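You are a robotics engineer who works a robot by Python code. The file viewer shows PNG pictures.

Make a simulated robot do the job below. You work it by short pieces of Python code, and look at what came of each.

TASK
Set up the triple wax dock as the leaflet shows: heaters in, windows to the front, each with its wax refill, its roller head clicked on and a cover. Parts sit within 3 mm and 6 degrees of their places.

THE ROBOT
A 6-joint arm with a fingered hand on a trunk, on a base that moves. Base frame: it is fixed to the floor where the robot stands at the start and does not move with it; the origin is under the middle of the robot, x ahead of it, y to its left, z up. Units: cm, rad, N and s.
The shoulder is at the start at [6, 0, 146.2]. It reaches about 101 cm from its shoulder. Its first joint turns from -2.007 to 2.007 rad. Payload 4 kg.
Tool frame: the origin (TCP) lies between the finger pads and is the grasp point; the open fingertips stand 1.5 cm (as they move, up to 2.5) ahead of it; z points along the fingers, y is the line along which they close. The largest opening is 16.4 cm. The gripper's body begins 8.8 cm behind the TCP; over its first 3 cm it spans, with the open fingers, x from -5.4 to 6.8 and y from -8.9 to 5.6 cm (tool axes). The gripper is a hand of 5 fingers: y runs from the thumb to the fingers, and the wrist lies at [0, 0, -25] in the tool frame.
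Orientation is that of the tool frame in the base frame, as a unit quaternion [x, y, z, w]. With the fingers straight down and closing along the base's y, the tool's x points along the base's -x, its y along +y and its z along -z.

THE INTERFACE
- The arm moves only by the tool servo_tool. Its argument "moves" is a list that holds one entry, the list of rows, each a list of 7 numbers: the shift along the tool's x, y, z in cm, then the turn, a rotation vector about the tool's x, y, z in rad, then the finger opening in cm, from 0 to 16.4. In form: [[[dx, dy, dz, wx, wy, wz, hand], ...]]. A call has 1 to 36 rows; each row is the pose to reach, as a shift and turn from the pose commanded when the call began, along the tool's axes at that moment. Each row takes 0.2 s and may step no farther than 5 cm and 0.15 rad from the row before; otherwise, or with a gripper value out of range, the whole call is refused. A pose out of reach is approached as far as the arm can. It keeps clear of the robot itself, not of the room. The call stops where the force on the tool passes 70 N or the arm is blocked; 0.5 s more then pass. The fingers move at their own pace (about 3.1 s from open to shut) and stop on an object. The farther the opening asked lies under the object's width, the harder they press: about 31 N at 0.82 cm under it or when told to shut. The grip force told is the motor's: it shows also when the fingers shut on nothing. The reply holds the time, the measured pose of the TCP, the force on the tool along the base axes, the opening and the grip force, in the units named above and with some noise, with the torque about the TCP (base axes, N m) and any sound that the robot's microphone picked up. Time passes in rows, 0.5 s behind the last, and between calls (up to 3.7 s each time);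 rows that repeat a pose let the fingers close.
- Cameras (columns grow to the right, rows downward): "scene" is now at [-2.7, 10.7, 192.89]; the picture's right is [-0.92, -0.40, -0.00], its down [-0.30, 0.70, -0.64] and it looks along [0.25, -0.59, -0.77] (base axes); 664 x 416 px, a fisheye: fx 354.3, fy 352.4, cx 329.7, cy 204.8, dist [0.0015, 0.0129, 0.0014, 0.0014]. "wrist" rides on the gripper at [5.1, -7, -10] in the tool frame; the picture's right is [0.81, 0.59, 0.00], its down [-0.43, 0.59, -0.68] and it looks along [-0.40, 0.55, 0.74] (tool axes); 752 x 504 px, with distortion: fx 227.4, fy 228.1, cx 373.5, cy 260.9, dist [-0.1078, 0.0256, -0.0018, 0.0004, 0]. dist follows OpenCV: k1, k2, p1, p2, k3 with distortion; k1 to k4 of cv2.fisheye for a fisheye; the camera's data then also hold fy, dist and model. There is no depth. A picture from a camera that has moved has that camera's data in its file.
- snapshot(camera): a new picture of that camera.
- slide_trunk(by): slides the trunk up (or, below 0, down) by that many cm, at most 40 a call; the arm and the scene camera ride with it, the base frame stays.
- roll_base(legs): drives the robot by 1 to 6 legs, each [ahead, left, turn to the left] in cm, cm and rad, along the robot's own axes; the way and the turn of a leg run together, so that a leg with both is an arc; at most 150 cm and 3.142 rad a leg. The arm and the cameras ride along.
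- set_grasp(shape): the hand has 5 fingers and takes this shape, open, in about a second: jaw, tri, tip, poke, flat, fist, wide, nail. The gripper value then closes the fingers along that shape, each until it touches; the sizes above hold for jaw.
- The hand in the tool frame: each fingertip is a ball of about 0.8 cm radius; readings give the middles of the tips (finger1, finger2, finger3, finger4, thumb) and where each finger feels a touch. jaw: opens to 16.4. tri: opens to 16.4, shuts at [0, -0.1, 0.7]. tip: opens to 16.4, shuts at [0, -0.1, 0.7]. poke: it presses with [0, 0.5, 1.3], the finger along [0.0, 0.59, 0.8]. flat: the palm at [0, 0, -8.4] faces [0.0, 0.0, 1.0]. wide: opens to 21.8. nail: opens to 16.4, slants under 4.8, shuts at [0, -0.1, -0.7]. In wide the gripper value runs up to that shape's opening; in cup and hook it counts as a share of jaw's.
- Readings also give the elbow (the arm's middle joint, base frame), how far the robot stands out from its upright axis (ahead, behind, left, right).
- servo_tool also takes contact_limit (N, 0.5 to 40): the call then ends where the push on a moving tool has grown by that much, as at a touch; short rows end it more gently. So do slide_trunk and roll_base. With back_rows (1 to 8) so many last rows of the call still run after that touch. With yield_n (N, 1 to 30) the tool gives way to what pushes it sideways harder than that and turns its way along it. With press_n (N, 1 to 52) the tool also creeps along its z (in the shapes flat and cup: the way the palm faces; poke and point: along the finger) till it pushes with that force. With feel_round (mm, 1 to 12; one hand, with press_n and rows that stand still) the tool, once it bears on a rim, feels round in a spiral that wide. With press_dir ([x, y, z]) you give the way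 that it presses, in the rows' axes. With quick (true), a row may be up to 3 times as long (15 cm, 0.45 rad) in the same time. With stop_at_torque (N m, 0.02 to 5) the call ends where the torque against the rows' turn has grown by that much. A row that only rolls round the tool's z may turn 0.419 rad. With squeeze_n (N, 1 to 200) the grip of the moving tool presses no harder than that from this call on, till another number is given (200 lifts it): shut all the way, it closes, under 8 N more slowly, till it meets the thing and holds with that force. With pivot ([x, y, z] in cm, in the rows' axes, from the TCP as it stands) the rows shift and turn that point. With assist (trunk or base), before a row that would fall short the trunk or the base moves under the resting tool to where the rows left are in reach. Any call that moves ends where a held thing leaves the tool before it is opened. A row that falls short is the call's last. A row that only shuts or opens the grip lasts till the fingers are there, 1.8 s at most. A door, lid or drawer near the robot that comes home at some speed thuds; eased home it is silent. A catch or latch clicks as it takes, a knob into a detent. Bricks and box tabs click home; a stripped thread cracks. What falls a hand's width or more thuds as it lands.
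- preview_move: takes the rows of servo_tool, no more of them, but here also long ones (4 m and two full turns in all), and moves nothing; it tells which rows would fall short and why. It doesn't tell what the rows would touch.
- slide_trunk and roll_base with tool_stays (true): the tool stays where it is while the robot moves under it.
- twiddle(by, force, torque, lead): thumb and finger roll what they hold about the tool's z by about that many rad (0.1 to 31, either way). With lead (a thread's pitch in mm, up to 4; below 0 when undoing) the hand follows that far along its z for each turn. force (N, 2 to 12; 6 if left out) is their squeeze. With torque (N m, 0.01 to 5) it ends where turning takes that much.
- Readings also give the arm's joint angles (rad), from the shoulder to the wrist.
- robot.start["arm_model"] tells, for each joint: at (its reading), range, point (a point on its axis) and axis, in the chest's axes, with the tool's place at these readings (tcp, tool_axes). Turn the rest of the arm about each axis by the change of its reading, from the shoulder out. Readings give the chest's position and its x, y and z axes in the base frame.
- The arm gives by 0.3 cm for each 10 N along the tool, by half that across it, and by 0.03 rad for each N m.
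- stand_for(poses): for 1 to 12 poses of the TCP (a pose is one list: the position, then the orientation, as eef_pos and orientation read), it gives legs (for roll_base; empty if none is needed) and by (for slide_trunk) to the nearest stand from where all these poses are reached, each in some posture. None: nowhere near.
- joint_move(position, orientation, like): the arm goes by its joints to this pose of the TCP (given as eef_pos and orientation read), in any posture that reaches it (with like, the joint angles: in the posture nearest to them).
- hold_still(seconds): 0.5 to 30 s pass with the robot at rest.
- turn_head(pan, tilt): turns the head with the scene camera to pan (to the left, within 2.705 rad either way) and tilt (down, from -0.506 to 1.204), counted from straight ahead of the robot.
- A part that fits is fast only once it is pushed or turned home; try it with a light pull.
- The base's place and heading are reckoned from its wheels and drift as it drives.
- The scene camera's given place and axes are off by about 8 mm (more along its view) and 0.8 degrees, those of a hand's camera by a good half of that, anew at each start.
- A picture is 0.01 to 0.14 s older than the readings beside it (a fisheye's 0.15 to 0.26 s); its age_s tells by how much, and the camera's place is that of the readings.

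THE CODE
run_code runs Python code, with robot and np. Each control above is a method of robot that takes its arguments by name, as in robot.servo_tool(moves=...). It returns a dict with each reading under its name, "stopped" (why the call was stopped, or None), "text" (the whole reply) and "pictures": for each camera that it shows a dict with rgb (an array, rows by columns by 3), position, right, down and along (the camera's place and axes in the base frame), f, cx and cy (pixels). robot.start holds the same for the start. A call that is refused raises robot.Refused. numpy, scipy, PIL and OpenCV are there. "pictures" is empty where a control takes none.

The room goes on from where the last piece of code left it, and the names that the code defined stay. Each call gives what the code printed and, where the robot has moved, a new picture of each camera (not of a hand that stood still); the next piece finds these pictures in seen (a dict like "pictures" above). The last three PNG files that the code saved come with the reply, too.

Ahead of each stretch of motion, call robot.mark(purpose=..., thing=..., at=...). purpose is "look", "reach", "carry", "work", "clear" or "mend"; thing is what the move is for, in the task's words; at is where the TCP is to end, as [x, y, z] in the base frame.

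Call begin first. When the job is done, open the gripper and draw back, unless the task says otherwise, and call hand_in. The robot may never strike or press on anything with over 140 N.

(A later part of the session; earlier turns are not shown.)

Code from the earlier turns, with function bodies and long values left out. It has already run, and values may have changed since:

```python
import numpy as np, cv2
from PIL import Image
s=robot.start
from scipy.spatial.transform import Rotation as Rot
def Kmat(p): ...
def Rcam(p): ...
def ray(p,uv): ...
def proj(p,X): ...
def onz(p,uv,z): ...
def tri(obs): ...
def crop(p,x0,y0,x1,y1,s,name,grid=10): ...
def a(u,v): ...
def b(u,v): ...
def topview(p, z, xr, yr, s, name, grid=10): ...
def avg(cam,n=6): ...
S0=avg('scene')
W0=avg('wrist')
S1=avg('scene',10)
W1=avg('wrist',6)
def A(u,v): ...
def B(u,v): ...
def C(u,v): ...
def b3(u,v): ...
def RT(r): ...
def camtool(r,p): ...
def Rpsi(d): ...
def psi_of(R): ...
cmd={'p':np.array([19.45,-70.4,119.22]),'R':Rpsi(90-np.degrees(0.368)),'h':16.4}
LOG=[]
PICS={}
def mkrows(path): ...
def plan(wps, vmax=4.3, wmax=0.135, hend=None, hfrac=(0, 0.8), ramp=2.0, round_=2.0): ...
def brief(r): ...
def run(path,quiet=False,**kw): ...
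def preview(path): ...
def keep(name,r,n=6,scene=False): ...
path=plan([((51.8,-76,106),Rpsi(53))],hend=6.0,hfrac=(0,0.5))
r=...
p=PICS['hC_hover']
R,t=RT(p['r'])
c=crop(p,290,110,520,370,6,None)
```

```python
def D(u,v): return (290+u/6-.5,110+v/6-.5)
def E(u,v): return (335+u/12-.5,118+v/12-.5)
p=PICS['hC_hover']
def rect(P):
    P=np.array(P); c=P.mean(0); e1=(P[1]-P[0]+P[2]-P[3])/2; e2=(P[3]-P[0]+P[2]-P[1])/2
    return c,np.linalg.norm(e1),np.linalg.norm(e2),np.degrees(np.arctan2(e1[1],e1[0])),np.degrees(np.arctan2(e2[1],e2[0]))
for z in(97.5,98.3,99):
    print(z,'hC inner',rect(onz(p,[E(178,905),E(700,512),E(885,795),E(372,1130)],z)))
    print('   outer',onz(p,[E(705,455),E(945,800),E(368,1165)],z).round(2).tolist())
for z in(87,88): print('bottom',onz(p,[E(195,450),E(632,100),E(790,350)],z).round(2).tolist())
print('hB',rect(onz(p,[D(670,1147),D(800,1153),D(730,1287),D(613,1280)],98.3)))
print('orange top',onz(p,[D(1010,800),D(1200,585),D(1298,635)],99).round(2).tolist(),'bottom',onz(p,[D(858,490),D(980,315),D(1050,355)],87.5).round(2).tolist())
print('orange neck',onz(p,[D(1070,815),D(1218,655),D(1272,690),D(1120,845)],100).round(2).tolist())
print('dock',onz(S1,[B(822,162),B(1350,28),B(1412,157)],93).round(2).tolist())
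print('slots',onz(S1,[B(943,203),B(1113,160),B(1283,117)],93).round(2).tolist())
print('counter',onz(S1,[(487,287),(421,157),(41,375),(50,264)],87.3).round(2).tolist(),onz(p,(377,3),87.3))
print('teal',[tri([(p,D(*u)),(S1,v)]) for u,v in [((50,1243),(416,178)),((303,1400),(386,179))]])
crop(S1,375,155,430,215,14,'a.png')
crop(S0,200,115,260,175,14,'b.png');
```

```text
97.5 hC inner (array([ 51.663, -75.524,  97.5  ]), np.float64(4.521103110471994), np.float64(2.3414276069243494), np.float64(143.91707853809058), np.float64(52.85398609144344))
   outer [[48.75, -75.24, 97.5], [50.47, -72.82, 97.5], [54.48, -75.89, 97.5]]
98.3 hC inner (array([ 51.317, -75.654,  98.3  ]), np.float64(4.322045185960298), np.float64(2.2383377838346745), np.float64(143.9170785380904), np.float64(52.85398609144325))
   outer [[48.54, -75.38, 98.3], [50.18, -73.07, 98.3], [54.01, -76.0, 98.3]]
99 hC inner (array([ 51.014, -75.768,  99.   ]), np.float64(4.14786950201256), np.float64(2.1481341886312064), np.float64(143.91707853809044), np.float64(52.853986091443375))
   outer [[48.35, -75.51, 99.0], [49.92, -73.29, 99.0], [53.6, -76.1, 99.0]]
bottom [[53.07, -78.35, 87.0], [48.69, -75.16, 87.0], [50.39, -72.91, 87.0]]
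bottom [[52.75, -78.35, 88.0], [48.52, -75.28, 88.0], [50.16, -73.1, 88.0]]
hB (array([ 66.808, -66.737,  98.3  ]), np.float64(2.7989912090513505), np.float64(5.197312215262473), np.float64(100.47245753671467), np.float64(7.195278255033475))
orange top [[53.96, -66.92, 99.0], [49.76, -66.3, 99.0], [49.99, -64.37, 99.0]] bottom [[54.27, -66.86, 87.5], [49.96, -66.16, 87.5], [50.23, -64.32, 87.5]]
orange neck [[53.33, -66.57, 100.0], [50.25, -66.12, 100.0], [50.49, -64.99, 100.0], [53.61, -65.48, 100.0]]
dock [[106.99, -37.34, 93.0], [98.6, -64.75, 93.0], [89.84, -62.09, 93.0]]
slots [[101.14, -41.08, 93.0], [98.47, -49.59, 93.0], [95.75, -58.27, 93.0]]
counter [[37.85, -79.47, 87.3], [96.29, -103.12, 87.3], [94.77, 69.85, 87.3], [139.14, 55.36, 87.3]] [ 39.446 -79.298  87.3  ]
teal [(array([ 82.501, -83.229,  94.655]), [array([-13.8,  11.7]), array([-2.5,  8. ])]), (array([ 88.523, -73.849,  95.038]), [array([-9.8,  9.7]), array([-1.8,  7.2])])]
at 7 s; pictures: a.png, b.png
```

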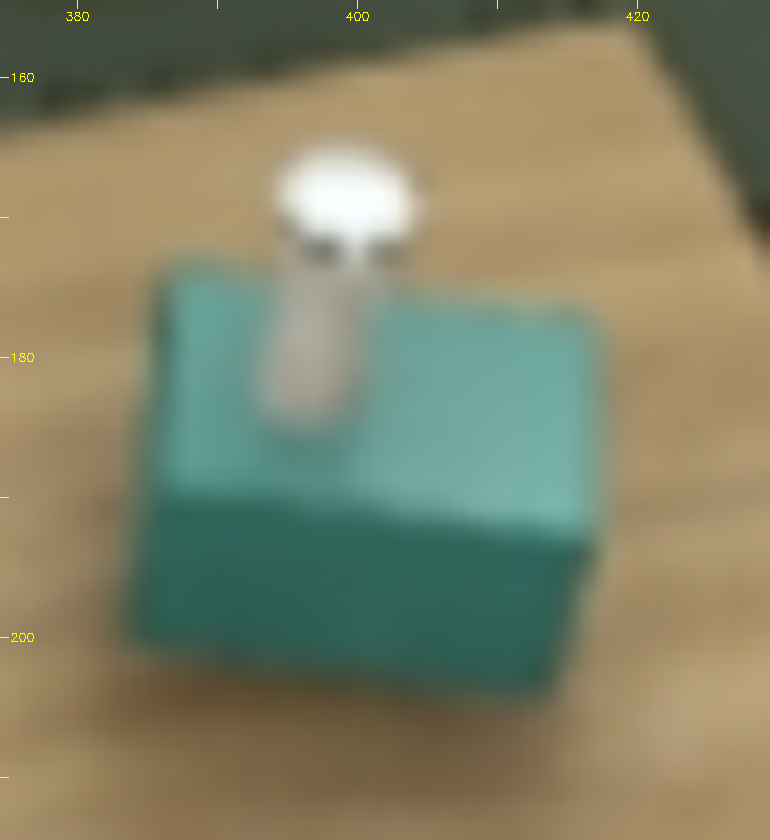

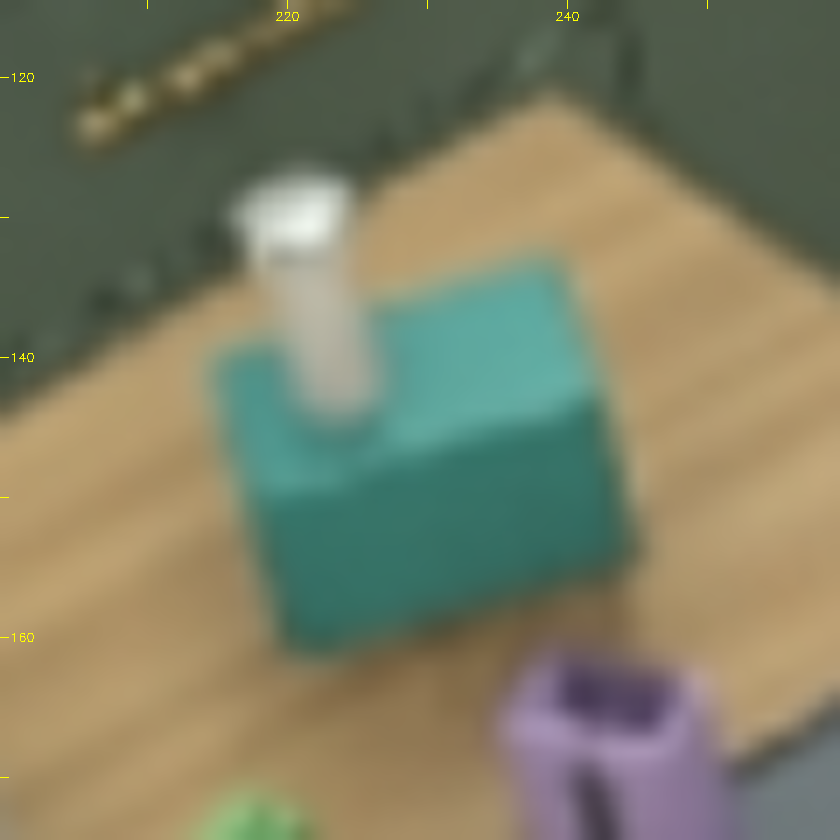

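```python
src=r'''
import numpy as np, cv2
from scipy.spatial.transform import Rotation as Rot
from scipy.ndimage import map_coordinates
PV={};PM={};PS={}
def par(n,v,s):
    PV[n]=float(v);PM[n]=float(v);PS[n]=float(s)
def pars(pre,vs,ss):
    for i,(v,s_) in enumerate(zip(vs,ss)): par(pre+str(i),v,s_)
class Track(dict):
    def __init__(s,d): s.d=d; s.used=set()
    def __getitem__(s,k): s.used.add(k); return s.d[k]
def vec(P,pre,n=3): return np.array([P[pre+str(i)] for i in range(n)])
def rv(v): return cv2.Rodrigues(np.asarray(v,float))[0]
MT0=np.array([5.1,-7.0,-10.0]); MR0=rv([-0.719,-0.233,0.597])
IM={};INST={}
def orth(M):
    U,S,Vt=np.linalg.svd(M); return U@Vt
def add_img(name,p,insts,grp=None,spos=0.1,srot=0.003,w=1.0):
    Rc=orth(np.array([p['right'],p['down'],p['along']],float).T)
    d=dict(p=p,insts=list(insts),grp=grp,w=w,obs={},pts=[],skip=set(),mask=None)
    if p['model']=='fisheye':
        d.update(cam='s',R=Rc,t=np.array(p['position'],float))
    else:
        Rt=Rc@MR0.T; t=p['position']-Rt@MT0
        if 'r' in p:
            R2=Rot.from_quat(p['r']['orientation']).as_matrix(); Rt=orth(Rt+R2); t=(t+np.array(p['r']['eef_pos']))/2
        d.update(cam='w',R=Rt,t=t)
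    pars(name+'.t',[0]*3,[spos]*3); pars(name+'.r',[0]*3,[srot]*3)
    IM[name]=d
def tool_pose(P,name):
    d=IM[name]; R=rv(vec(P,name+'.r'))@d['R']; t=d['t']+vec(P,name+'.t')
    if d['grp']:
        G=rv([0,0,P[d['grp']+'2']]); R=G@R; t=G@t+[P[d['grp']+'0'],P[d['grp']+'1'],0]
    return R,t
def mount(P): return MR0@rv(vec(P,'w.r')), MT0+vec(P,'w.t')
def cam_pose(P,name):
    R,t=tool_pose(P,name)
    if IM[name]['cam']=='s': return R@rv(vec(P,'s.r')), t+R@vec(P,'s.t')
    MR,MT=mount(P); return R@MR, t+R@MT
def pix(P,name,c):
    p=IM[name]['p']; d=p['dist']; k_=IM[name]['cam']
    if k_=='s':
        r=np.hypot(c[:,0],c[:,1]); th=np.arctan2(r,c[:,2])
        td=th*(1+(d[0]+P['s.k'])*th**2+d[1]*th**4+d[2]*th**6+d[3]*th**8)
        x=c[:,0]/np.maximum(r,1e-9)*td; y=c[:,1]/np.maximum(r,1e-9)*td
    else:
        a=c[:,0]/c[:,2]; b=c[:,1]/c[:,2]; r2=a*a+b*b
        k=1+(d[0]+P['w.k'])*r2+(d[1]+P['w.k2'])*r2**2
        x=a*k+2*d[2]*a*b+d[3]*(r2+2*a*a); y=b*k+d[2]*(r2+2*b*b)+2*d[3]*a*b
    f=1+P[k_+'.f']
    return np.c_[p['f']*f*x+p['cx']+P[k_+'.c0'],p['fy']*f*y+p['cy']+P[k_+'.c1']]
def Rz(deg):
    a=np.radians(deg); return np.array([[np.cos(a),-np.sin(a),0],[np.sin(a),np.cos(a),0],[0,0,1]])
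FLIP=np.diag([-1.,1,-1])
def add_inst(name,typ,x,y,yaw,z=0,base='zmat',sxy=2,syaw=10,sz=0,stilt=0,frame='world'):
    INST[name]=dict(typ=typ,base=base,frame=frame)
    pars(name+'.',[x,y,z,yaw,0,0],[sxy,sxy,sz,syaw,stilt,stilt])
def inst_pose(P,name):
    I=INST[name]; v=vec(P,name+'.',6); tilt=rv(np.radians([v[4],v[5],0]))
    if I['frame']=='tool':   # origin: centre of the underside, in the tool frame
        return FLIP@Rz(v[3])@tilt, v[:3]
    if I['frame']=='world':
        return Rz(v[3]-90)@tilt, v[:3]+[0,0,P[I['base']]]
    R,t=inst_pose(P,I['frame']); return R@Rz(v[3])@tilt, t+R@(v[:3]+I['base'](P))
def in_tool(name):
    f=INST[name]['frame']
    return f=='tool' or (f!='world' and in_tool(f))
def to_cam(P,img,inst):
    Ro,to=inst_pose(P,inst)
    Rc,tc=mount(P) if in_tool(inst) else cam_pose(P,img)
    return Rc.T@Ro, Rc.T@(to-tc)
X_,Y_,Z_=np.eye(3)
def box(w,t,z0,z1,pre,cx=0,cy=0,parts='tbv'):
    E={}; c={'FL':(-1,-1),'FR':(1,-1),'BR':(1,1),'BL':(-1,1)}
    pt=lambda k,z:np.array([cx+c[k][0]*w/2,cy+c[k][1]*t/2,z])
    for n,a,b,nn in(('F','FL','FR',-Y_),('R','FR','BR',X_),('B','BR','BL',Y_),('L','BL','FL',-X_)):
        if 't' in parts: E[pre+'t'+n]=(pt(a,z1),pt(b,z1),nn,Z_)
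        if 'b' in parts: E[pre+'b'+n]=(pt(a,z0),pt(b,z0),nn,nn)
    if 'v' in parts:
        for k in c: E[pre+'v'+k]=(pt(k,z0),pt(k,z1),X_*c[k][0],Y_*c[k][1])
    return E
def hole(w,t,z,pre,cx=0,cy=0): return {k:(e[0],e[1],Z_,Z_) for k,e in box(w,t,z,z,pre,cx,cy,'t').items()}
def decal(w,z0,z1,y,pre,cx=0):
    n=Y_*np.sign(y); q=[np.array(v) for v in((cx-w/2,y,z0),(cx+w/2,y,z0),(cx+w/2,y,z1),(cx-w/2,y,z1))]
    return {pre+str(i):(q[i],q[(i+1)%4],n,n) for i in range(4)}
TYPES={}
def t_heater(P):
    W,T,H=P['hW'],P['hT'],P['hH']
    E=box(W,T,0,H,''); E.update(hole(P['hw'],P['ht'],H,'i')); E.update(decal(P['hww'],P['hw0'],P['hw1'],-T/2-0.02,'w'))
    return E,[(0,0,W,T,0,H)]
def t_refill(P):
    W,T,H=P['rW'],P['rT'],P['rH']
    E=box(W,T,0,H,''); E.update(box(P['nW'],P['nT'],H,H+P['nH'],'n'))
    for s_,n in((-1,'lf'),(1,'lb')): E.update(decal(P['rlw'],P['rl0'],P['rl1'],s_*(T/2+0.02),n))
    return E,[(0,0,W,T,0,H),(0,0,P['nW'],P['nT'],H,H+P['nH'])]
def t_dock(P):
    E=box(P['dL'],P['dD'],0,P['dH'],'')
    for i,n in enumerate('LMR'): E.update(hole(P['sw'],P['st'],P['dH'],'s'+n,(i-1)*P['sp'],P['sy']))
    return E,[(0,0,P['dL'],P['dD'],0,P['dH'])]
def t_teal(P): return box(P['tW'],P['tT'],0,P['tH'],''),[(0,0,P['tW'],P['tT'],0,P['tH'])]
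def t_counter(P):
    E=box(P['cL'],P['cD'],-3,0,'',-P['cL']/2,P['cD']/2,'t'); return E,[]
def t_leaf(P):
    w,h=P['lW'],P['lH']; q=[np.array(v,float) for v in((-w,0,0),(0,0,0),(0,0,h),(-w,0,h))]
    return {'e%d'%i:(q[i],q[(i+1)%4],-Y_,-Y_) for i in (1,2,3)},[(-w/2,0.1,w,0.15,0,h)]
TYPES.update(heater=t_heater,refill=t_refill,dock=t_dock,teal=t_teal,counter=t_counter,leaf=t_leaf)
def geom(P,inst): return TYPES[INST[inst]['typ']](P)
def block_res(P,img,inst):
    d=IM[img]; E,_=geom(P,inst); R,t=to_cam(P,img,inst); out=[]
    o=d['obs'].get(inst)
    if o:
        X=np.concatenate([E[k][0]+np.outer(v[0],E[k][1]-E[k][0]) for k,v in o.items()])
        uv=np.concatenate([v[1] for v in o.values()]); n=np.concatenate([v[2] for v in o.values()])
        out.append(((pix(P,img,X@R.T+t)-uv)*n).sum(1))
    for i_,k,f,uv,sg in d['pts']:
        if i_==inst:
            X=E[k][0]+f*(E[k][1]-E[k][0]); out.append((pix(P,img,(R@X+t)[None])[0]-uv))
    return np.concatenate(out) if out else np.zeros(0)
def block_w(img,inst):
    d=IM[img]; o=d['obs'].get(inst); out=[]
    if o: out+= [v[3]*d['w'] for v in o.values()]
    out+=[np.ones(2)/sg for i_,k,f,uv,sg in d['pts'] if i_==inst]
    return np.concatenate(out) if out else np.zeros(0)
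EXTRA=[]
COV={}
def solve(imgs=None,iters=4,free=None,c=0.5,verbose=True):
    imgs=list(IM) if imgs is None else imgs
    blocks=[]
    for im in imgs:
        for inst in IM[im]['insts']:
            w=block_w(im,inst)
            if len(w): blocks.append(((lambda P,im=im,inst=inst:block_res(P,im,inst)),w,True))
    for f in EXTRA: blocks.append((f,np.ones(len(f(PV))),False))
    B=[]
    for f,w,rb in blocks:
        T=Track(PV); f(T); u=sorted(k for k in T.used if PS[k]>0 and(free is None or free(k)))
        if u: B.append((f,w,rb,u))
    names=sorted(set(k for b in B for k in b[3])); ix={k:i for i,k in enumerate(names)}
    for it in range(iters):
        H=np.diag([1/PS[k]**2 for k in names]); g=np.array([(PV[k]-PM[k])/PS[k]**2 for k in names]); allr=[]
        for f,w,rb,u in B:
            r=f(PV); J=np.zeros((len(r),len(u)))
            for j,k in enumerate(u):
                v=PV[k]; PV[k]=v+1e-5; J[:,j]=(f(PV)-r)/1e-5; PV[k]=v
            ww=w**2/(1+(r/c)**2) if rb else w**2
            id_=[ix[k] for k in u]; H[np.ix_(id_,id_)]+=J.T@(J*ww[:,None]); g[id_]+=J.T@(ww*r)
            if rb: allr.append(r)
        dx=-np.linalg.solve(H,g)
        for k in names: PV[k]+=dx[ix[k]]
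    C=np.linalg.inv(H); COV.clear(); COV.update({k:np.sqrt(C[ix[k],ix[k]]) for k in names})
    allr=np.concatenate(allr)
    if verbose: print('n',len(allr),'median |r| %.2f'%np.median(abs(allr)),'params',len(names))
def hand_mask(img):
    d=IM[img]; near=np.zeros((504,752),np.uint8); far=near.copy()
    cv2.fillPoly(near,[np.array([(160,504),(185,430),(205,395),(205,360),(213,215),(228,192),(245,170),(285,172),(300,200),(303,300),(310,365),(312,388),(400,385),(455,375),(455,350),(472,280),(500,195),(497,175),(522,125),(520,95),(545,55),(560,20),(590,0),(660,0),(655,50),(615,110),(608,215),(592,240),(568,370),(560,420),(590,504)])],1)
    ft=d['p'].get('tips')
    if ft is None and 'r' in d['p']: ft=d['p']['r']['fingertips']
    MR,MT=mount(PV); uv=pix(PV,img,(np.array(ft,float)-MT)@MR)
    I=lambda v:(int(v[0]),int(v[1]))
    if np.hypot(*ft[4][:2])>6:
        cv2.line(near,I(uv[4]),(235,200),1,100); cv2.line(near,I(uv[0]),(520,200),1,110); cv2.line(near,(520,200),(500,380),1,100);cv2.line(near,(235,200),(255,380),1,110)
    else:
        cv2.line(near,I(uv[4]+[0,4]),I(uv[4]+[-55,8]),1,54); cv2.line(near,I(uv[4]+[-55,5]),(262,330),1,90)
    cv2.line(far,I(uv[2]+[2,2]),(375,400),1,36); cv2.line(far,I(uv[1]+[3,0]),I(uv[1]+[48,42]),1,44);cv2.line(far,I(uv[1]+[48,42]),(480,380),1,44)
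    cv2.circle(far,(215,305),22,1,-1)
    return near,far
def hits(o,D,b):
    cx,cy,w,t,z0,z1=b; lo=np.array([cx-w/2,cy-t/2,z0]);hi=np.array([cx+w/2,cy+t/2,z1])
    D=np.where(abs(D)<1e-9,1e-9,D); a=(lo-o)/D; c=(hi-o)/D
    t0=np.minimum(a,c).max(1); t1=np.maximum(a,c).min(1); L=np.linalg.norm(D,axis=1)
    return (t0<t1)&(t0*L<L-0.12)&(t1>0)
def visible(img,inst,step=2.0,margin=2.0):
    d=IM[img]; E,_=geom(PV,inst); R,t=to_cam(PV,img,inst); co=-R.T@t; out={}
    occ=[]
    for j in d['insts']:
        Rj,tj=to_cam(PV,img,j); occ+=[(j,Rj,-Rj.T@tj,b) for b in geom(PV,j)[1]]
    if d['cam']=='w':
        near,far=hand_mask(img); m=near if in_tool(inst) else near|far
    else: m=np.zeros(d['p']['rgb'].shape[:2],np.uint8)
    if d['mask'] is not None: m=m|d['mask']
    h,w=m.shape; f=d['p']['f']
    for k,(A,B,n1,n2) in E.items():
        if (inst,k) in d['skip'] or (INST[inst]['typ'],k) in SKIP: continue
        v=co-(A+B)/2; v/=np.linalg.norm(v); a1,a2=v@n1,v@n2
        if max(a1,a2)<0.08: continue
        tt=np.linspace(0,1,41); c=(A+np.outer(tt,B-A))@R.T+t
        ok=(c[:,2]>1)&(np.hypot(c[:,0],c[:,1])<1.75*c[:,2])
        if ok.sum()<2: continue
        uv=pix(PV,img,c[ok]); sl=np.r_[0,np.cumsum(np.linalg.norm(np.diff(uv,axis=0),axis=1))]
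        if sl[-1]<2*margin+1: continue
        n_=int(min(max((sl[-1]-2*margin)/step,1),40))
        ts=np.interp(np.linspace(margin,sl[-1]-margin,n_+1),sl,tt[ok])
        c=(A+np.outer(ts,B-A))@R.T+t; uv=pix(PV,img,c); tg=pix(PV,img,c+1e-3*(R@(B-A)))-uv; tg/=np.linalg.norm(tg,axis=1,keepdims=True)
        ok=(uv[:,0]>6)&(uv[:,0]<w-7)&(uv[:,1]>6)&(uv[:,1]<h-7)
        ok[ok]&=m[np.round(uv[ok,1]).astype(int),np.round(uv[ok,0]).astype(int)]==0
        for j,Rj,oj,b in occ:
            if j==inst: ok&=~hits(oj,c@Rj,b)
            else:
                for e in((0,0),(2,0),(-2,0),(0,2),(0,-2)):
                    if (j,inst) in d.get('tight',()) and e!=(0,0): continue
                    ok&=~hits(oj,(c+np.outer(c[:,2],[e[0]/f,e[1]/f,0]))@Rj,b)
        if ok.any(): out[k]=(ts[ok],uv[ok],tg[ok])
    return out
SKIP=set()
def measure(img,rng=2.0,insts=None,thr=2.5):
    d=IM[img]; I=d['p']['rgb'].astype(np.float32)
    if 'lin' not in d: d['lin']=[np.ascontiguousarray(255*(I[...,c]/255)**GAMMA) for c in range(3)]
    ss=np.arange(-rng-1,rng+1.01,0.25)
    for inst in (insts or d['insts']):
        o={}
        for k,(ts,uv,tg) in visible(img,inst).items():
            n=np.c_[-tg[:,1],tg[:,0]]
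            G=uv[:,None,None]+n[:,None,None]*ss[None,:,None,None]+tg[:,None,None]*np.array([-1,0,1.])[None,None,:,None]
            pr=np.stack([map_coordinates(ch,[G[...,1],G[...,0]],order=1).mean(2) for ch in d['lin']],-1)
            g=np.linalg.norm(pr[:,4:]-pr[:,:-4],axis=2); g=(g[:,:-2]+2*g[:,1:-1]+g[:,2:])/4; s2=ss[3:-3]
            T=[];U=[];N=[];W=[]
            for i in range(len(ts)):
                gi=g[i]; pk=np.where((gi[1:-1]>=gi[:-2])&(gi[1:-1]>gi[2:])&(gi[1:-1]>thr))[0]+1
                if not len(pk): continue
                j=pk[np.argmax(np.sqrt(gi[pk])*np.exp(-0.5*(s2[pk]/rng)**2))]
                den=gi[j-1]-2*gi[j]+gi[j+1]; s_=s2[j]+0.25*0.5*(gi[j-1]-gi[j+1])/den
                T.append(ts[i]);U.append(uv[i]+n[i]*s_);N.append(n[i]);W.append(min(1,gi[j]/12))
            if len(T)>=2:
                o[k]=(np.array(T),np.array(U),np.array(N),np.array(W)/0.4/np.sqrt(1+len(T)/2.5))
        d['obs'][inst]=o
GAMMA=1.0
def overlay(img,x0,y0,x1,y1,s,name=None,dots=True):
    from PIL import Image
    d=IM[img]; c=np.ascontiguousarray(cv2.resize(d['p']['rgb'][y0:y1,x0:x1],None,fx=s,fy=s,interpolation=cv2.INTER_CUBIC))
    f=lambda uv:tuple(((np.array(uv)-[x0,y0]+.5)*s).astype(int).tolist())
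    for inst in d['insts']:
        for k,(ts,uv,tg) in visible(img,inst,1.0,0.2).items():
            for u,g in zip(uv,tg): cv2.line(c,f(u-g*.4),f(u+g*.4),(255,255,0),1)
        if dots:
            for k,v in d['obs'].get(inst,{}).items():
                for u in v[1]: cv2.circle(c,f(u),1,(255,0,0),-1)
    if name: Image.fromarray(c).save(name)
    return c
def show(*pre):
    for q in pre: print(' '.join('%s=%.3f(%.2f)'%(k,PV[k],COV.get(k,0)) for k in PV if k.startswith(q) and PS[k]>0))
def camdict(img):
    R,t=cam_pose(PV,img); p=dict(IM[img]['p']); k=IM[img]['cam']
    p.update(position=t,right=R[:,0],down=R[:,1],along=R[:,2],f=p['f']*(1+PV[k+'.f']),fy=p['fy']*(1+PV[k+'.f']),cx=p['cx']+PV[k+'.c0'],cy=p['cy']+PV[k+'.c1'])
    dd=np.array(p['dist'],float); dd[0]+=PV[k+'.k']
    if k=='w': dd[1]+=PV['w.k2']
    p['dist']=dd; return p
'''
open('fit.py','w').write(src); exec(src)
pars('w.t',[0]*3,[.3]*3);pars('w.r',[0]*3,[.006]*3);pars('s.t',[0]*3,[.6,.6,1.0]);pars('s.r',[0]*3,[.01]*3)
for k in 'ws': par(k+'.f',0,0.004);par(k+'.k',0,0.003);pars(k+'.c',[0,0],[.7,.7])
par('w.k2',0,0.001)
pars('g',[0,0,0],[1,1,.01])
for k,v,s_ in [('zmat',87.6,2),('ztab',87.3,2),('hW',5.2,.5),('hT',2.9,.5),('hH',10.3,1),('hw',4.5,.5),('ht',2.3,.5),('hww',1.4,.5),('hw0',4,1.5),('hw1',8,1.5),
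  ('rW',4.3,.5),('rT',2.0,.5),('rH',11.3,1),('nW',3.2,.5),('nT',1.1,.5),('nH',0.8,.5),('rlw',3.6,.5),('rl0',1.5,1),('rl1',6.5,1),
  ('dL',28.7,1),('dD',9.1,1),('dH',5.7,1),('sw',5.4,.5),('st',3.1,.5),('sp',9,.5),('sy',0,.5),('tW',11,2),('tT',7.5,2),('tH',9,2),('cL',160,3),('cD',62,3),('lW',42,3),('lH',30,3)]: par(k,v,s_)
add_inst('hC','heater',51.6,-75.6,53.5);add_inst('hB','heater',67.5,-66.7,-82);add_inst('hA','heater',58.7,-53,105)
add_inst('rO','refill',52.1,-65.5,81);add_inst('rG','refill',73.8,-56,0);add_inst('rP','refill',64.5,-45.3,-35)
add_inst('dock','dock',98.4,-49.7,-17.2,base='ztab');add_inst('teal','teal',84.5,-79.5,-45,base='ztab');add_inst('counter','counter',39,-79.4,-21.5,base='ztab')
add_inst('leaf','leaf',69,-29.9,-25,base='ztab',stilt=10); PV['leaf.4']=PM['leaf.4']=-28; PS['leaf.5']=0
ALL=['hA','hB','hC','rO','rG','rP','dock','teal','counter','leaf']
W0['r']=s; W1['r']=r0=dict(orientation=[0.183,0.983,0.002,-0.002],eef_pos=[19.49,-70.49,119.33],fingertips=s['fingertips'])
add_img('S0',S0,ALL,grp='g',w=.7);add_img('W0',W0,ALL,grp='g');add_img('S1',S1,ALL,w=.7);add_img('W1',W1,ALL);add_img('hCh',PICS['hC_hover'],ALL)
def pt(img,inst,k,f,uv,sg=1.0): IM[img]['pts'].append((inst,k,f,np.array(uv,float),sg))
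def c4(img,inst,pre,uvs):
    for k,u in zip('FRBL',uvs):   # corners FL, FR, BR, BL
        if u is not None: pt(img,inst,pre+k,0,u)
def F(u,v): return (375+u/14-.5,155+v/14-.5)
def G(u,v): return (200+u/14-.5,115+v/14-.5)
c4('hCh','hC','it',[E(700,512),E(178,905),E(372,1130),E(885,795)]); c4('hCh','hC','b',[E(632,100),E(195,450),None,E(790,350)])
c4('hCh','hB','t',[D(730,1287),D(800,1153),D(670,1147),D(613,1280)])
c4('hCh','rO','t',[D(1200,585),D(1010,800),None,D(1298,635)]);c4('hCh','rO','b',[D(980,315),D(858,490),None,D(1050,355)])
c4('S1','hB','t',[A(640,180),A(735,265),A(797,222),A(693,130)]); c4('S1','hB','b',[None,A(700,415),None,None])
c4('S1','hA','t',[A(703,600),A(570,520),A(517,572),A(645,662)])
c4('S1','hC','t',[A(1275,445),A(1250,315),A(1172,315),A(1190,447)])
c4('S1','dock','t',[None,B(1412,157),B(1350,28),B(822,162)])
c4('W0','dock','t',[b3(578,938),b3(274,801),None,b3(533,949)]);c4('W1','dock','t',[C(615,1172),C(252,1075),None,C(518,1209)])
c4('S0','dock','t',[None,a(797,300),a(742,254),None])
c4('W0','hB','t',[b3(276,714),b3(283,678),b3(219,652),b3(215,692)])
c4('W0','hA','t',[b3(490,755),b3(492,712),b3(534,730),b3(530,769)][::1] if False else [None]*4)
c4('S1','teal','t',[F(160,498),F(600,542),F(595,310),F(165,258)]);c4('S1','teal','b',[F(118,648),F(552,705),None,None])
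c4('S0','teal','t',[G(265,495),G(600,398),G(555,252),G(205,358)]);c4('S0','teal','b',[G(285,665),G(643,558),None,None])
c4('hCh','teal','t',[D(303,1400),D(50,1243),None,None]);c4('hCh','teal','b',[D(322,1230),D(122,1050),None,None])
c4('S1','counter','t',[(41,374),(487,286),(421,156),None]);c4('hCh','counter','t',[None,(377,3),None,None]);c4('W0','counter','t',[None,(73,39.5),None,None]);c4('S0','counter','t',[None,None,G(552,90),None])
pt('S1','leaf','e1',0,B(1117,857));pt('S1','leaf','e1',1,B(1036,256));pt('S1','leaf','e3',0,B(25,385));pt('S1','leaf','e3',1,B(222,953))
pt('S0','leaf','e1',0,(195,251));pt('S0','leaf','e1',1,(155,181));pt('S0','leaf','e3',0,(54,244.5));pt('S0','leaf','e3',1,(103,312));pt('W0','leaf','e1',1,(169.5,387))
EXTRA.append(lambda P:np.array([(P['zmat']-P['ztab']-0.3)/0.15]))
solve(iters=10,c=3)
show('w.','s.','g','z','h','r','d','t','c','l')
for im in IM:
    print(im,[(i,np.round(block_res(PV,im,i),0).astype(int).tolist()) for i in ALL if len(block_w(im,i))])
```

```text
n 152 median |r| 0.30 params 112
w.t0=0.027(0.26) w.t1=-0.213(0.26) w.t2=-0.177(0.28) w.r0=0.002(0.00) w.r1=0.004(0.00) w.r2=0.007(0.00) w.f=-0.003(0.00) w.k=-0.001(0.00) w.c0=-0.129(0.65) w.c1=0.023(0.66) w.k2=0.000(0.00)
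s.t0=0.030(0.51) s.t1=0.429(0.46) s.t2=0.729(0.72) s.r0=-0.009(0.00) s.r1=-0.006(0.00) s.r2=0.001(0.01) s.f=0.002(0.00) s.k=0.000(0.00) s.c0=0.096(0.69) s.c1=-0.091(0.69)
g0=0.200(0.45) g1=-0.093(0.46) g2=-0.002(0.00)
zmat=86.386(0.45) ztab=86.041(0.43)
hW=5.409(0.11) hT=2.981(0.08) hH=10.791(0.20) hw=4.643(0.10) ht=2.413(0.09) hww=1.400(0.50) hw0=4.000(1.50) hw1=8.000(1.50) hC.0=51.589(0.29) hC.1=-75.524(0.27) hC.3=53.532(0.84) hB.0=68.410(0.36) hB.1=-65.902(0.30) hB.3=-83.707(1.01) hA.0=59.091(0.34) hA.1=-52.467(0.33) hA.3=104.358(2.93) hCh.t0=-0.006(0.10) hCh.t1=0.002(0.10) hCh.t2=0.039(0.10) hCh.r0=0.001(0.00) hCh.r1=0.001(0.00) hCh.r2=-0.000(0.00)
rW=4.558(0.11) rT=2.064(0.12) rH=11.796(0.19) rlw=3.600(0.50) rl0=1.500(1.00) rl1=6.500(1.00) rO.0=52.289(0.30) rO.1=-64.878(0.30) rO.3=81.391(1.40) rG.0=73.800(0.00) rG.1=-56.000(0.00) rG.3=0.000(0.00) rP.0=64.500(0.00) rP.1=-45.300(0.00) rP.3=-35.000(0.00)
dL=27.815(0.41) dD=8.806(0.36) dH=5.443(0.37) dock.0=98.214(0.62) dock.1=-48.676(0.45) dock.3=-17.682(0.91)
tW=11.672(0.20) tT=7.671(0.36) tH=7.306(0.20) teal.0=86.020(0.48) teal.1=-79.156(0.38) teal.3=-42.986(0.97)
cL=160.870(1.37) cD=61.587(0.68) counter.0=38.789(0.29) counter.1=-79.298(0.29) counter.3=-20.578(0.33)
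lW=42.107(0.41) lH=30.260(0.28) leaf.0=69.005(0.43) leaf.1=-28.841(0.42) leaf.3=-26.068(0.52) leaf.4=-29.664(0.85)
S0 [('dock', [-1, 0, 0, 0]), ('teal', [-1, 0, 0, -1, 0, 0, 0, 0, 1, 0, 0, 0]), ('counter', [0, 0]), ('leaf', [0, 1, 0, 0, 0, 0, 0, 0])]
W0 [('hB', [0, 1, 0, -1, 0, -1, 0, 0]), ('dock', [0, 1, 21, -4, -1, 1]), ('counter', [0, 1]), ('leaf', [0, 0])]
S1 [('hA', [0, 0, 0, -1, 0, 0, 0, 0]), ('hB', [0, 0, 1, 1, 1, 0, 0, 0, 0, 1]), ('hC', [0, 1, 0, 1, 0, 1, 1, 1]), ('dock', [-1, 0, 0, 1, 2, 0]), ('teal', [0, -1, 0, -1, 0, 0, 0, 0, 0, 0, 0, -1]), ('counter', [0, 0, 0, -3, -1, 0]), ('leaf', [0, 0, 0, 0, 0, 0, 0, 0])]
W1 [('dock', [1, 1, -3, -11, 1, 0])]
hCh [('hB', [0, 0, 0, 1, 0, 0, 0, 0]), ('hC', [0, 0, 0, 0, 0, 0, 0, 0, -1, 0, 0, -1, 0, 1]), ('rO', [0, 0, 0, 0, -1, 0, 0, 0, 0, 0, 0, 0]), ('teal', [0, 1, 3, -1, 0, -1, -1, 0]), ('counter', [0, -1])]
at 7 s; pictures: none, as the robot has not moved
```

```python
for im in('W0','W1'): IM[im]['pts']=[q for q in IM[im]['pts'] if not(q[0]=='dock' and q[1]=='tR')]
pt('W0','dock','tB',0,b3(274,801))
pt('hCh','rG','tF',0,D(1040,1398));pt('hCh','rG','tF',1,D(905,1398));pt('S1','rG','tF',0,A(358,268));pt('S1','rG','tF',1,A(468,205))
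IM['hCh']['pts']=[q for q in IM['hCh']['pts'] if q[0]!='rG']
pt('S1','rP','tF',0,A(232,630));pt('S1','rP','tF',1,A(380,618));pt('S1','rP','bF',0,A(215,775))
solve(iters=5,c=2)
for im in IM: IM[im]['keep']=IM[im]['pts']
m=np.zeros((416,664),np.uint8); cv2.fillPoly(m,[np.array([(300,0),(410,0),(400,230),(330,416),(200,416),(262,290),(272,250),(292,170)])],1); IM['S0']['mask']=m
m=np.zeros((416,664),np.uint8); cv2.fillPoly(m,[np.array([(278,350),(440,298),(480,290),(664,130),(664,416),(290,416)])],1); IM['S1']['mask']=m
for rng in(3,2,1.5):
    for im in IM: measure(im,rng)
    solve(iters=3)
    for im in IM: IM[im]['pts']=[]
show('w.','s.','g','z','h','r','n','d','s','t','c','l')
overlay('hCh',290,110,520,390,5,'a.png');overlay('S1',265,150,490,315,6,'b.png');overlay('W0',0,30,230,350,4,'c.png');
```

```text
n 160 median |r| 0.28 params 118
n 3921 median |r| 0.31 params 118
n 3645 median |r| 0.27 params 118
n 3564 median |r| 0.26 params 118
w.t0=-0.109(0.21) w.t1=-0.361(0.21) w.t2=-0.211(0.28) w.r0=0.005(0.00) w.r1=0.007(0.00) w.r2=0.003(0.00) w.f=0.003(0.00) w.k=0.000(0.00) w.c0=-0.255(0.41) w.c1=0.131(0.53) w.k2=-0.000(0.00)
s.t0=-0.303(0.34) s.t1=0.585(0.33) s.t2=0.706(0.56) s.r0=-0.009(0.00) s.r1=-0.003(0.00) s.r2=0.001(0.00) s.f=0.001(0.00) s.k=-0.000(0.00) s.c0=0.069(0.68) s.c1=-0.209(0.68)
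g0=0.074(0.26) g1=-0.187(0.22) g2=-0.004(0.00)
zmat=86.166(0.33) ztab=85.821(0.33)
hW=5.192(0.05) hT=3.154(0.02) hH=10.928(0.07) hw=4.633(0.05) ht=2.379(0.03) hww=1.399(0.07) hw0=5.343(0.16) hw1=8.019(1.50) hC.0=51.528(0.23) hC.1=-75.747(0.22) hC.3=52.828(0.43) hB.0=68.378(0.26) hB.1=-65.949(0.25) hB.3=-83.439(0.58) hA.0=58.913(0.25) hA.1=-52.455(0.25) hA.3=103.180(0.77) hCh.t0=-0.045(0.09) hCh.t1=-0.038(0.09) hCh.t2=0.060(0.08) hCh.r0=-0.001(0.00) hCh.r1=0.002(0.00) hCh.r2=0.001(0.00)
rW=4.530(0.03) rT=2.366(0.03) rH=11.963(0.07) rlw=3.690(0.04) rl0=2.193(0.07) rl1=6.697(0.07) rO.0=52.199(0.23) rO.1=-65.025(0.23) rO.3=80.490(0.46) rG.0=73.905(0.27) rG.1=-55.610(0.27) rG.3=3.920(1.31) rP.0=64.380(0.26) rP.1=-43.722(0.27) rP.3=-32.660(2.44)
nW=3.340(0.07) nT=1.173(0.03) nH=0.826(0.03)
dL=29.033(0.16) dD=9.145(0.12) dH=4.560(0.06) dock.0=98.791(0.37) dock.1=-48.853(0.33) dock.3=-17.254(0.32)
s.t0=-0.303(0.34) s.t1=0.585(0.33) s.t2=0.706(0.56) s.r0=-0.009(0.00) s.r1=-0.003(0.00) s.r2=0.001(0.00) s.f=0.001(0.00) s.k=-0.000(0.00) s.c0=0.069(0.68) s.c1=-0.209(0.68) sw=5.488(0.09) st=3.100(0.09) sp=9.043(0.07) sy=-0.032(0.07)
tW=11.866(0.11) tT=7.816(0.22) tH=7.025(0.07) teal.0=85.857(0.32) teal.1=-79.324(0.30) teal.3=-44.468(0.67)
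cL=161.620(0.89) cD=61.374(0.32) counter.0=38.655(0.23) counter.1=-79.756(0.23) counter.3=-20.591(0.20)
lW=42.203(0.25) lH=30.593(0.19) leaf.0=68.388(0.37) leaf.1=-28.711(0.34) leaf.3=-25.792(0.38) leaf.4=-30.586(0.42)
at 7 s; pictures: a.png, b.png, c.png
```

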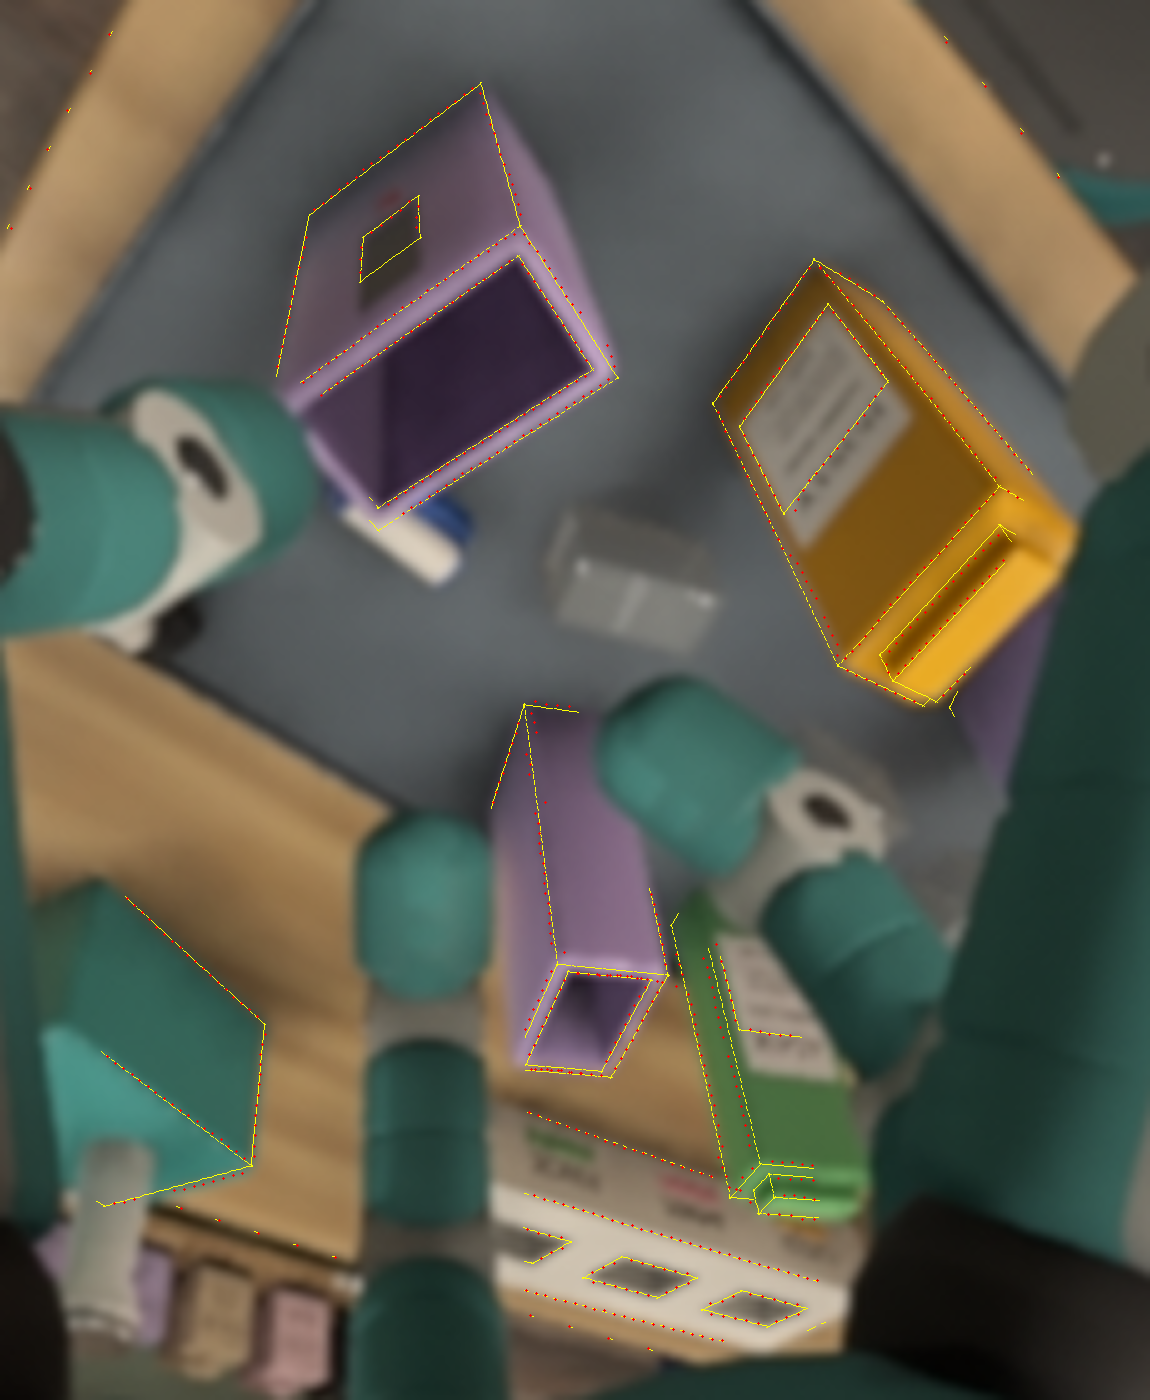

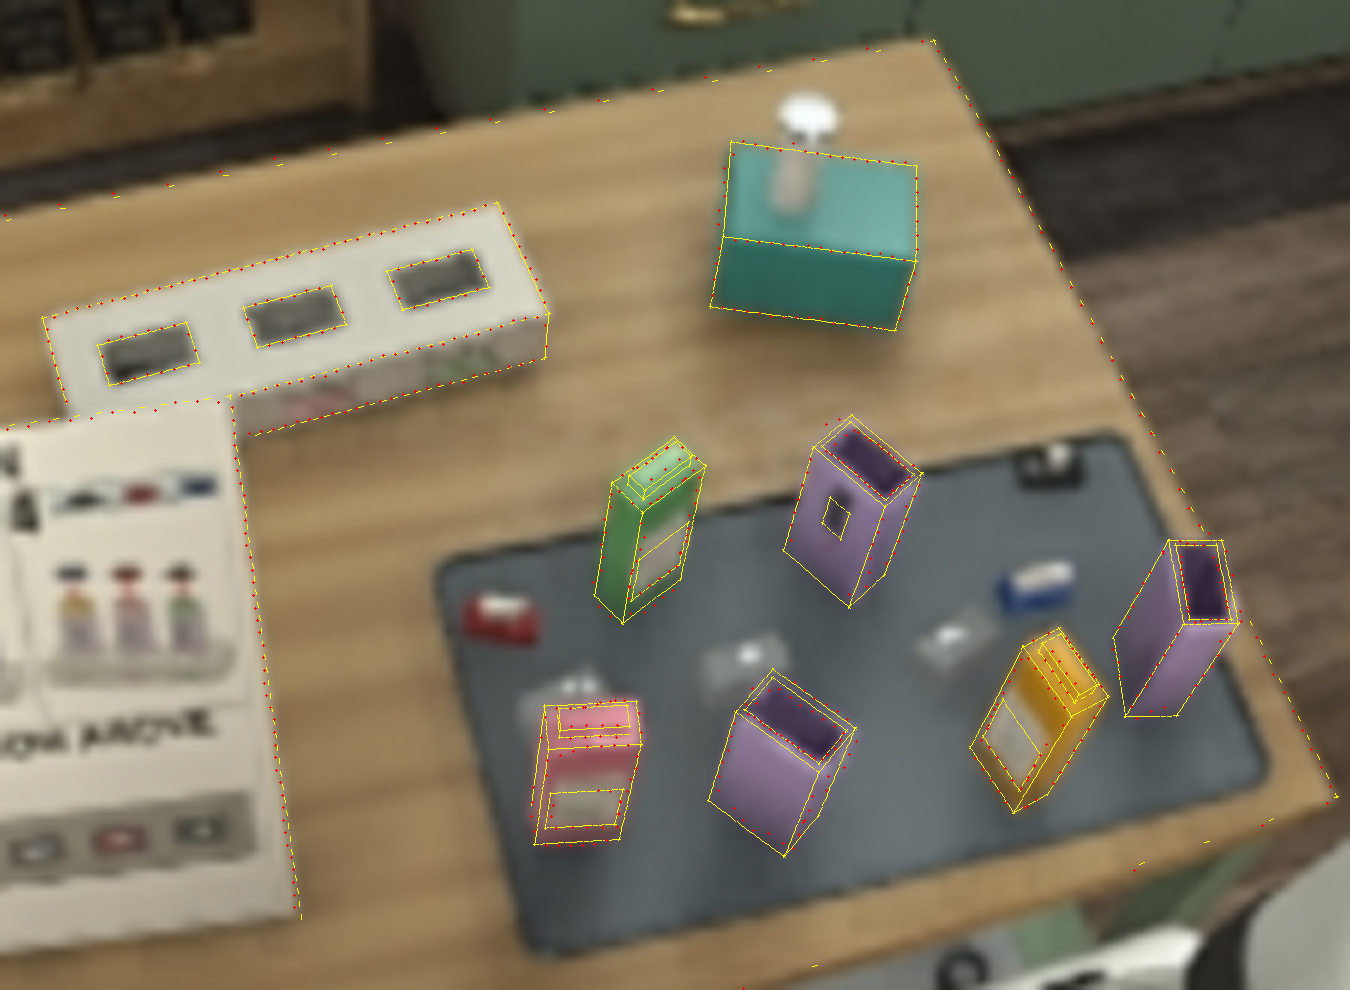

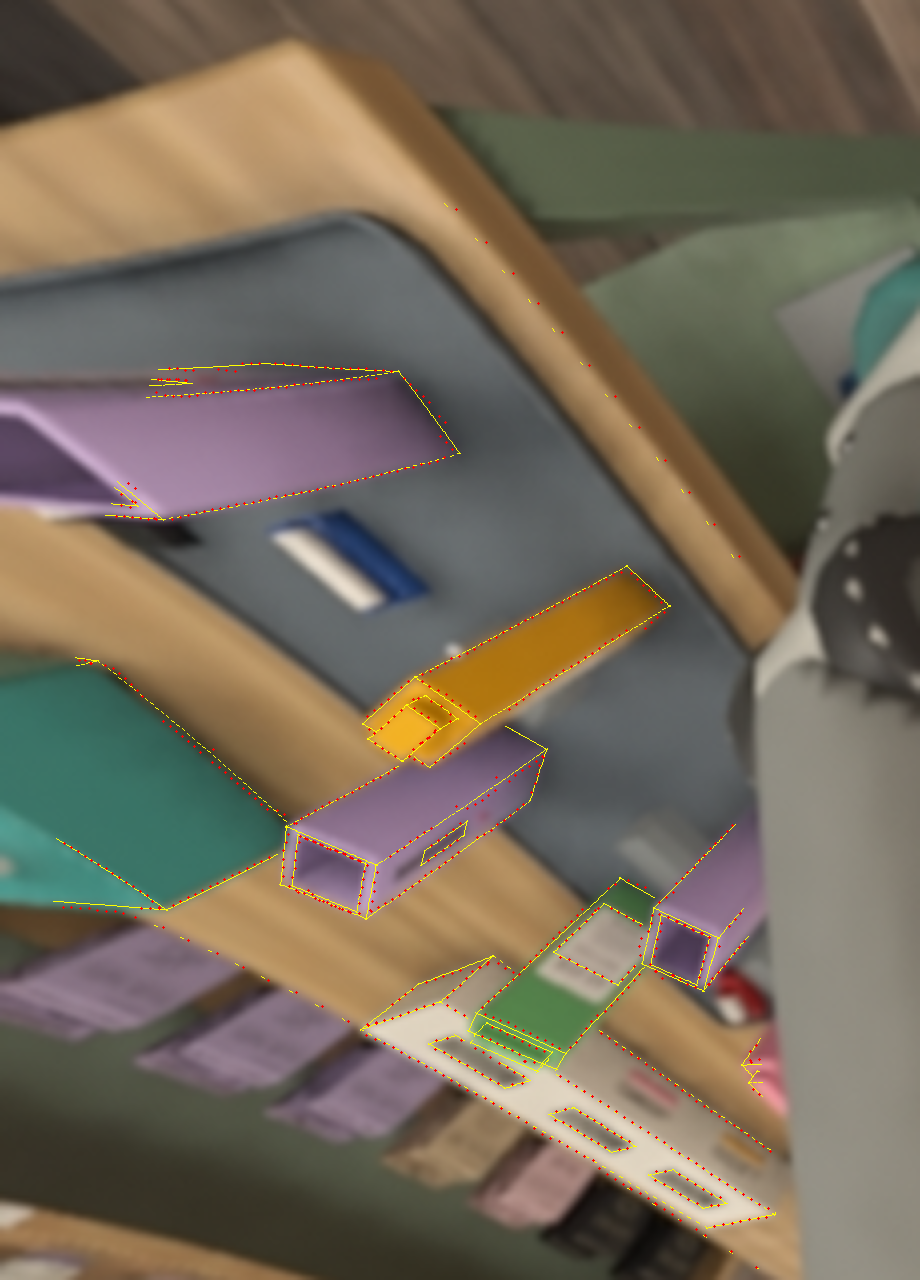

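```python
src=src.replace("if max(a1,a2)<0.08","if max(a1,a2)<0.025")
src=src.replace("/4; s2=ss[3:-3]","/4; s2=ss[3:-3]; g=g/(GAMMA*(pr.mean((1,2))/255)**((GAMMA-1)/GAMMA))[:,None]")
def reload_funcs():
    import ast
    tree=ast.parse(src); tree.body=[n for n in tree.body if isinstance(n,ast.FunctionDef)]
    exec(compile(tree,'fit','exec'),globals())
reload_funcs()
PV['rl1']=PM['rl1']=8.1;PV['hw1']=PM['hw1']=9.2;PV['hW']=5.35;PV['hT']=3.0;PV['rT']=2.15
SKIP|={('counter','tF')}
import copy
base=dict(PV)
for GAMMA in(1.0,2.2):
    PV.update(base)
    for im in IM: IM[im].pop('lin',None)
    for rng in(2.5,1.5,1.5):
        for im in IM: measure(im,rng)
        solve(iters=3,verbose=rng==1.5)
    print('GAMMA',GAMMA);show('w.t','w.r','z','h','r','n','d','sw','st','sp')
overlay('hCh',330,110,520,390,5,'a.png');
```

```text
n 3677 median |r| 0.24 params 118
n 3692 median |r| 0.24 params 118
GAMMA 1.0
w.t0=-0.044(0.22) w.t1=-0.346(0.21) w.t2=-0.225(0.28)
w.r0=0.003(0.00) w.r1=0.004(0.00) w.r2=0.002(0.00)
zmat=86.402(0.33) ztab=86.221(0.34)
hW=5.193(0.04) hT=3.135(0.02) hH=10.863(0.06) hw=4.619(0.04) ht=2.366(0.03) hww=1.374(0.05) hw0=5.335(0.16) hw1=9.749(0.12) hC.0=51.515(0.23) hC.1=-75.731(0.22) hC.3=53.151(0.39) hB.0=68.349(0.26) hB.1=-65.967(0.25) hB.3=-83.509(0.58) hA.0=58.841(0.25) hA.1=-52.510(0.25) hA.3=103.214(0.78) hCh.t0=-0.021(0.09) hCh.t1=-0.024(0.09) hCh.t2=0.091(0.08) hCh.r0=-0.001(0.00) hCh.r1=0.000(0.00) hCh.r2=0.001(0.00)
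rW=4.498(0.03) rT=2.376(0.03) rH=11.849(0.07) rlw=3.674(0.04) rl0=2.127(0.07) rl1=8.335(0.06) rO.0=52.209(0.23) rO.1=-65.064(0.23) rO.3=80.849(0.40) rG.0=73.938(0.28) rG.1=-55.692(0.27) rG.3=2.782(1.10) rP.0=64.354(0.26) rP.1=-43.763(0.27) rP.3=-31.019(2.14)
nW=3.312(0.07) nT=1.172(0.03) nH=0.827(0.03)
dL=28.951(0.16) dD=9.212(0.12) dH=4.450(0.06) dock.0=98.670(0.38) dock.1=-48.908(0.33) dock.3=-17.286(0.32)
sw=5.475(0.09)
st=3.101(0.09)
sp=9.021(0.07)
n 3668 median |r| 0.23 params 118
n 3669 median |r| 0.24 params 118
GAMMA 2.2
w.t0=-0.066(0.22) w.t1=-0.343(0.21) w.t2=-0.210(0.28)
w.r0=0.003(0.00) w.r1=0.005(0.00) w.r2=0.002(0.00)
zmat=86.379(0.33) ztab=86.146(0.34)
hW=5.172(0.04) hT=3.070(0.02) hH=10.908(0.07) hw=4.697(0.05) ht=2.439(0.03) hww=1.432(0.05) hw0=5.221(0.16) hw1=9.796(0.12) hC.0=51.502(0.23) hC.1=-75.749(0.22) hC.3=53.168(0.40) hB.0=68.301(0.26) hB.1=-65.978(0.25) hB.3=-83.291(0.58) hA.0=58.792(0.25) hA.1=-52.548(0.25) hA.3=103.248(0.78) hCh.t0=-0.030(0.09) hCh.t1=-0.028(0.09) hCh.t2=0.077(0.08) hCh.r0=0.000(0.00) hCh.r1=0.000(0.00) hCh.r2=0.000(0.00)
rW=4.471(0.03) rT=2.370(0.03) rH=11.864(0.07) rlw=3.574(0.04) rl0=2.275(0.07) rl1=8.291(0.07) rO.0=52.201(0.23) rO.1=-65.080(0.23) rO.3=80.239(0.40) rG.0=73.941(0.28) rG.1=-55.684(0.27) rG.3=3.069(1.06) rP.0=64.353(0.26) rP.1=-43.758(0.27) rP.3=-32.237(2.14)
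nW=3.365(0.07) nT=1.101(0.03) nH=0.840(0.03)
dL=28.845(0.16) dD=8.977(0.12) dH=4.549(0.06) dock.0=98.679(0.38) dock.1=-48.897(0.33) dock.3=-17.339(0.32)
sw=5.694(0.09)
st=3.410(0.09)
sp=9.034(0.07)
at 7 s; pictures: a.png
```

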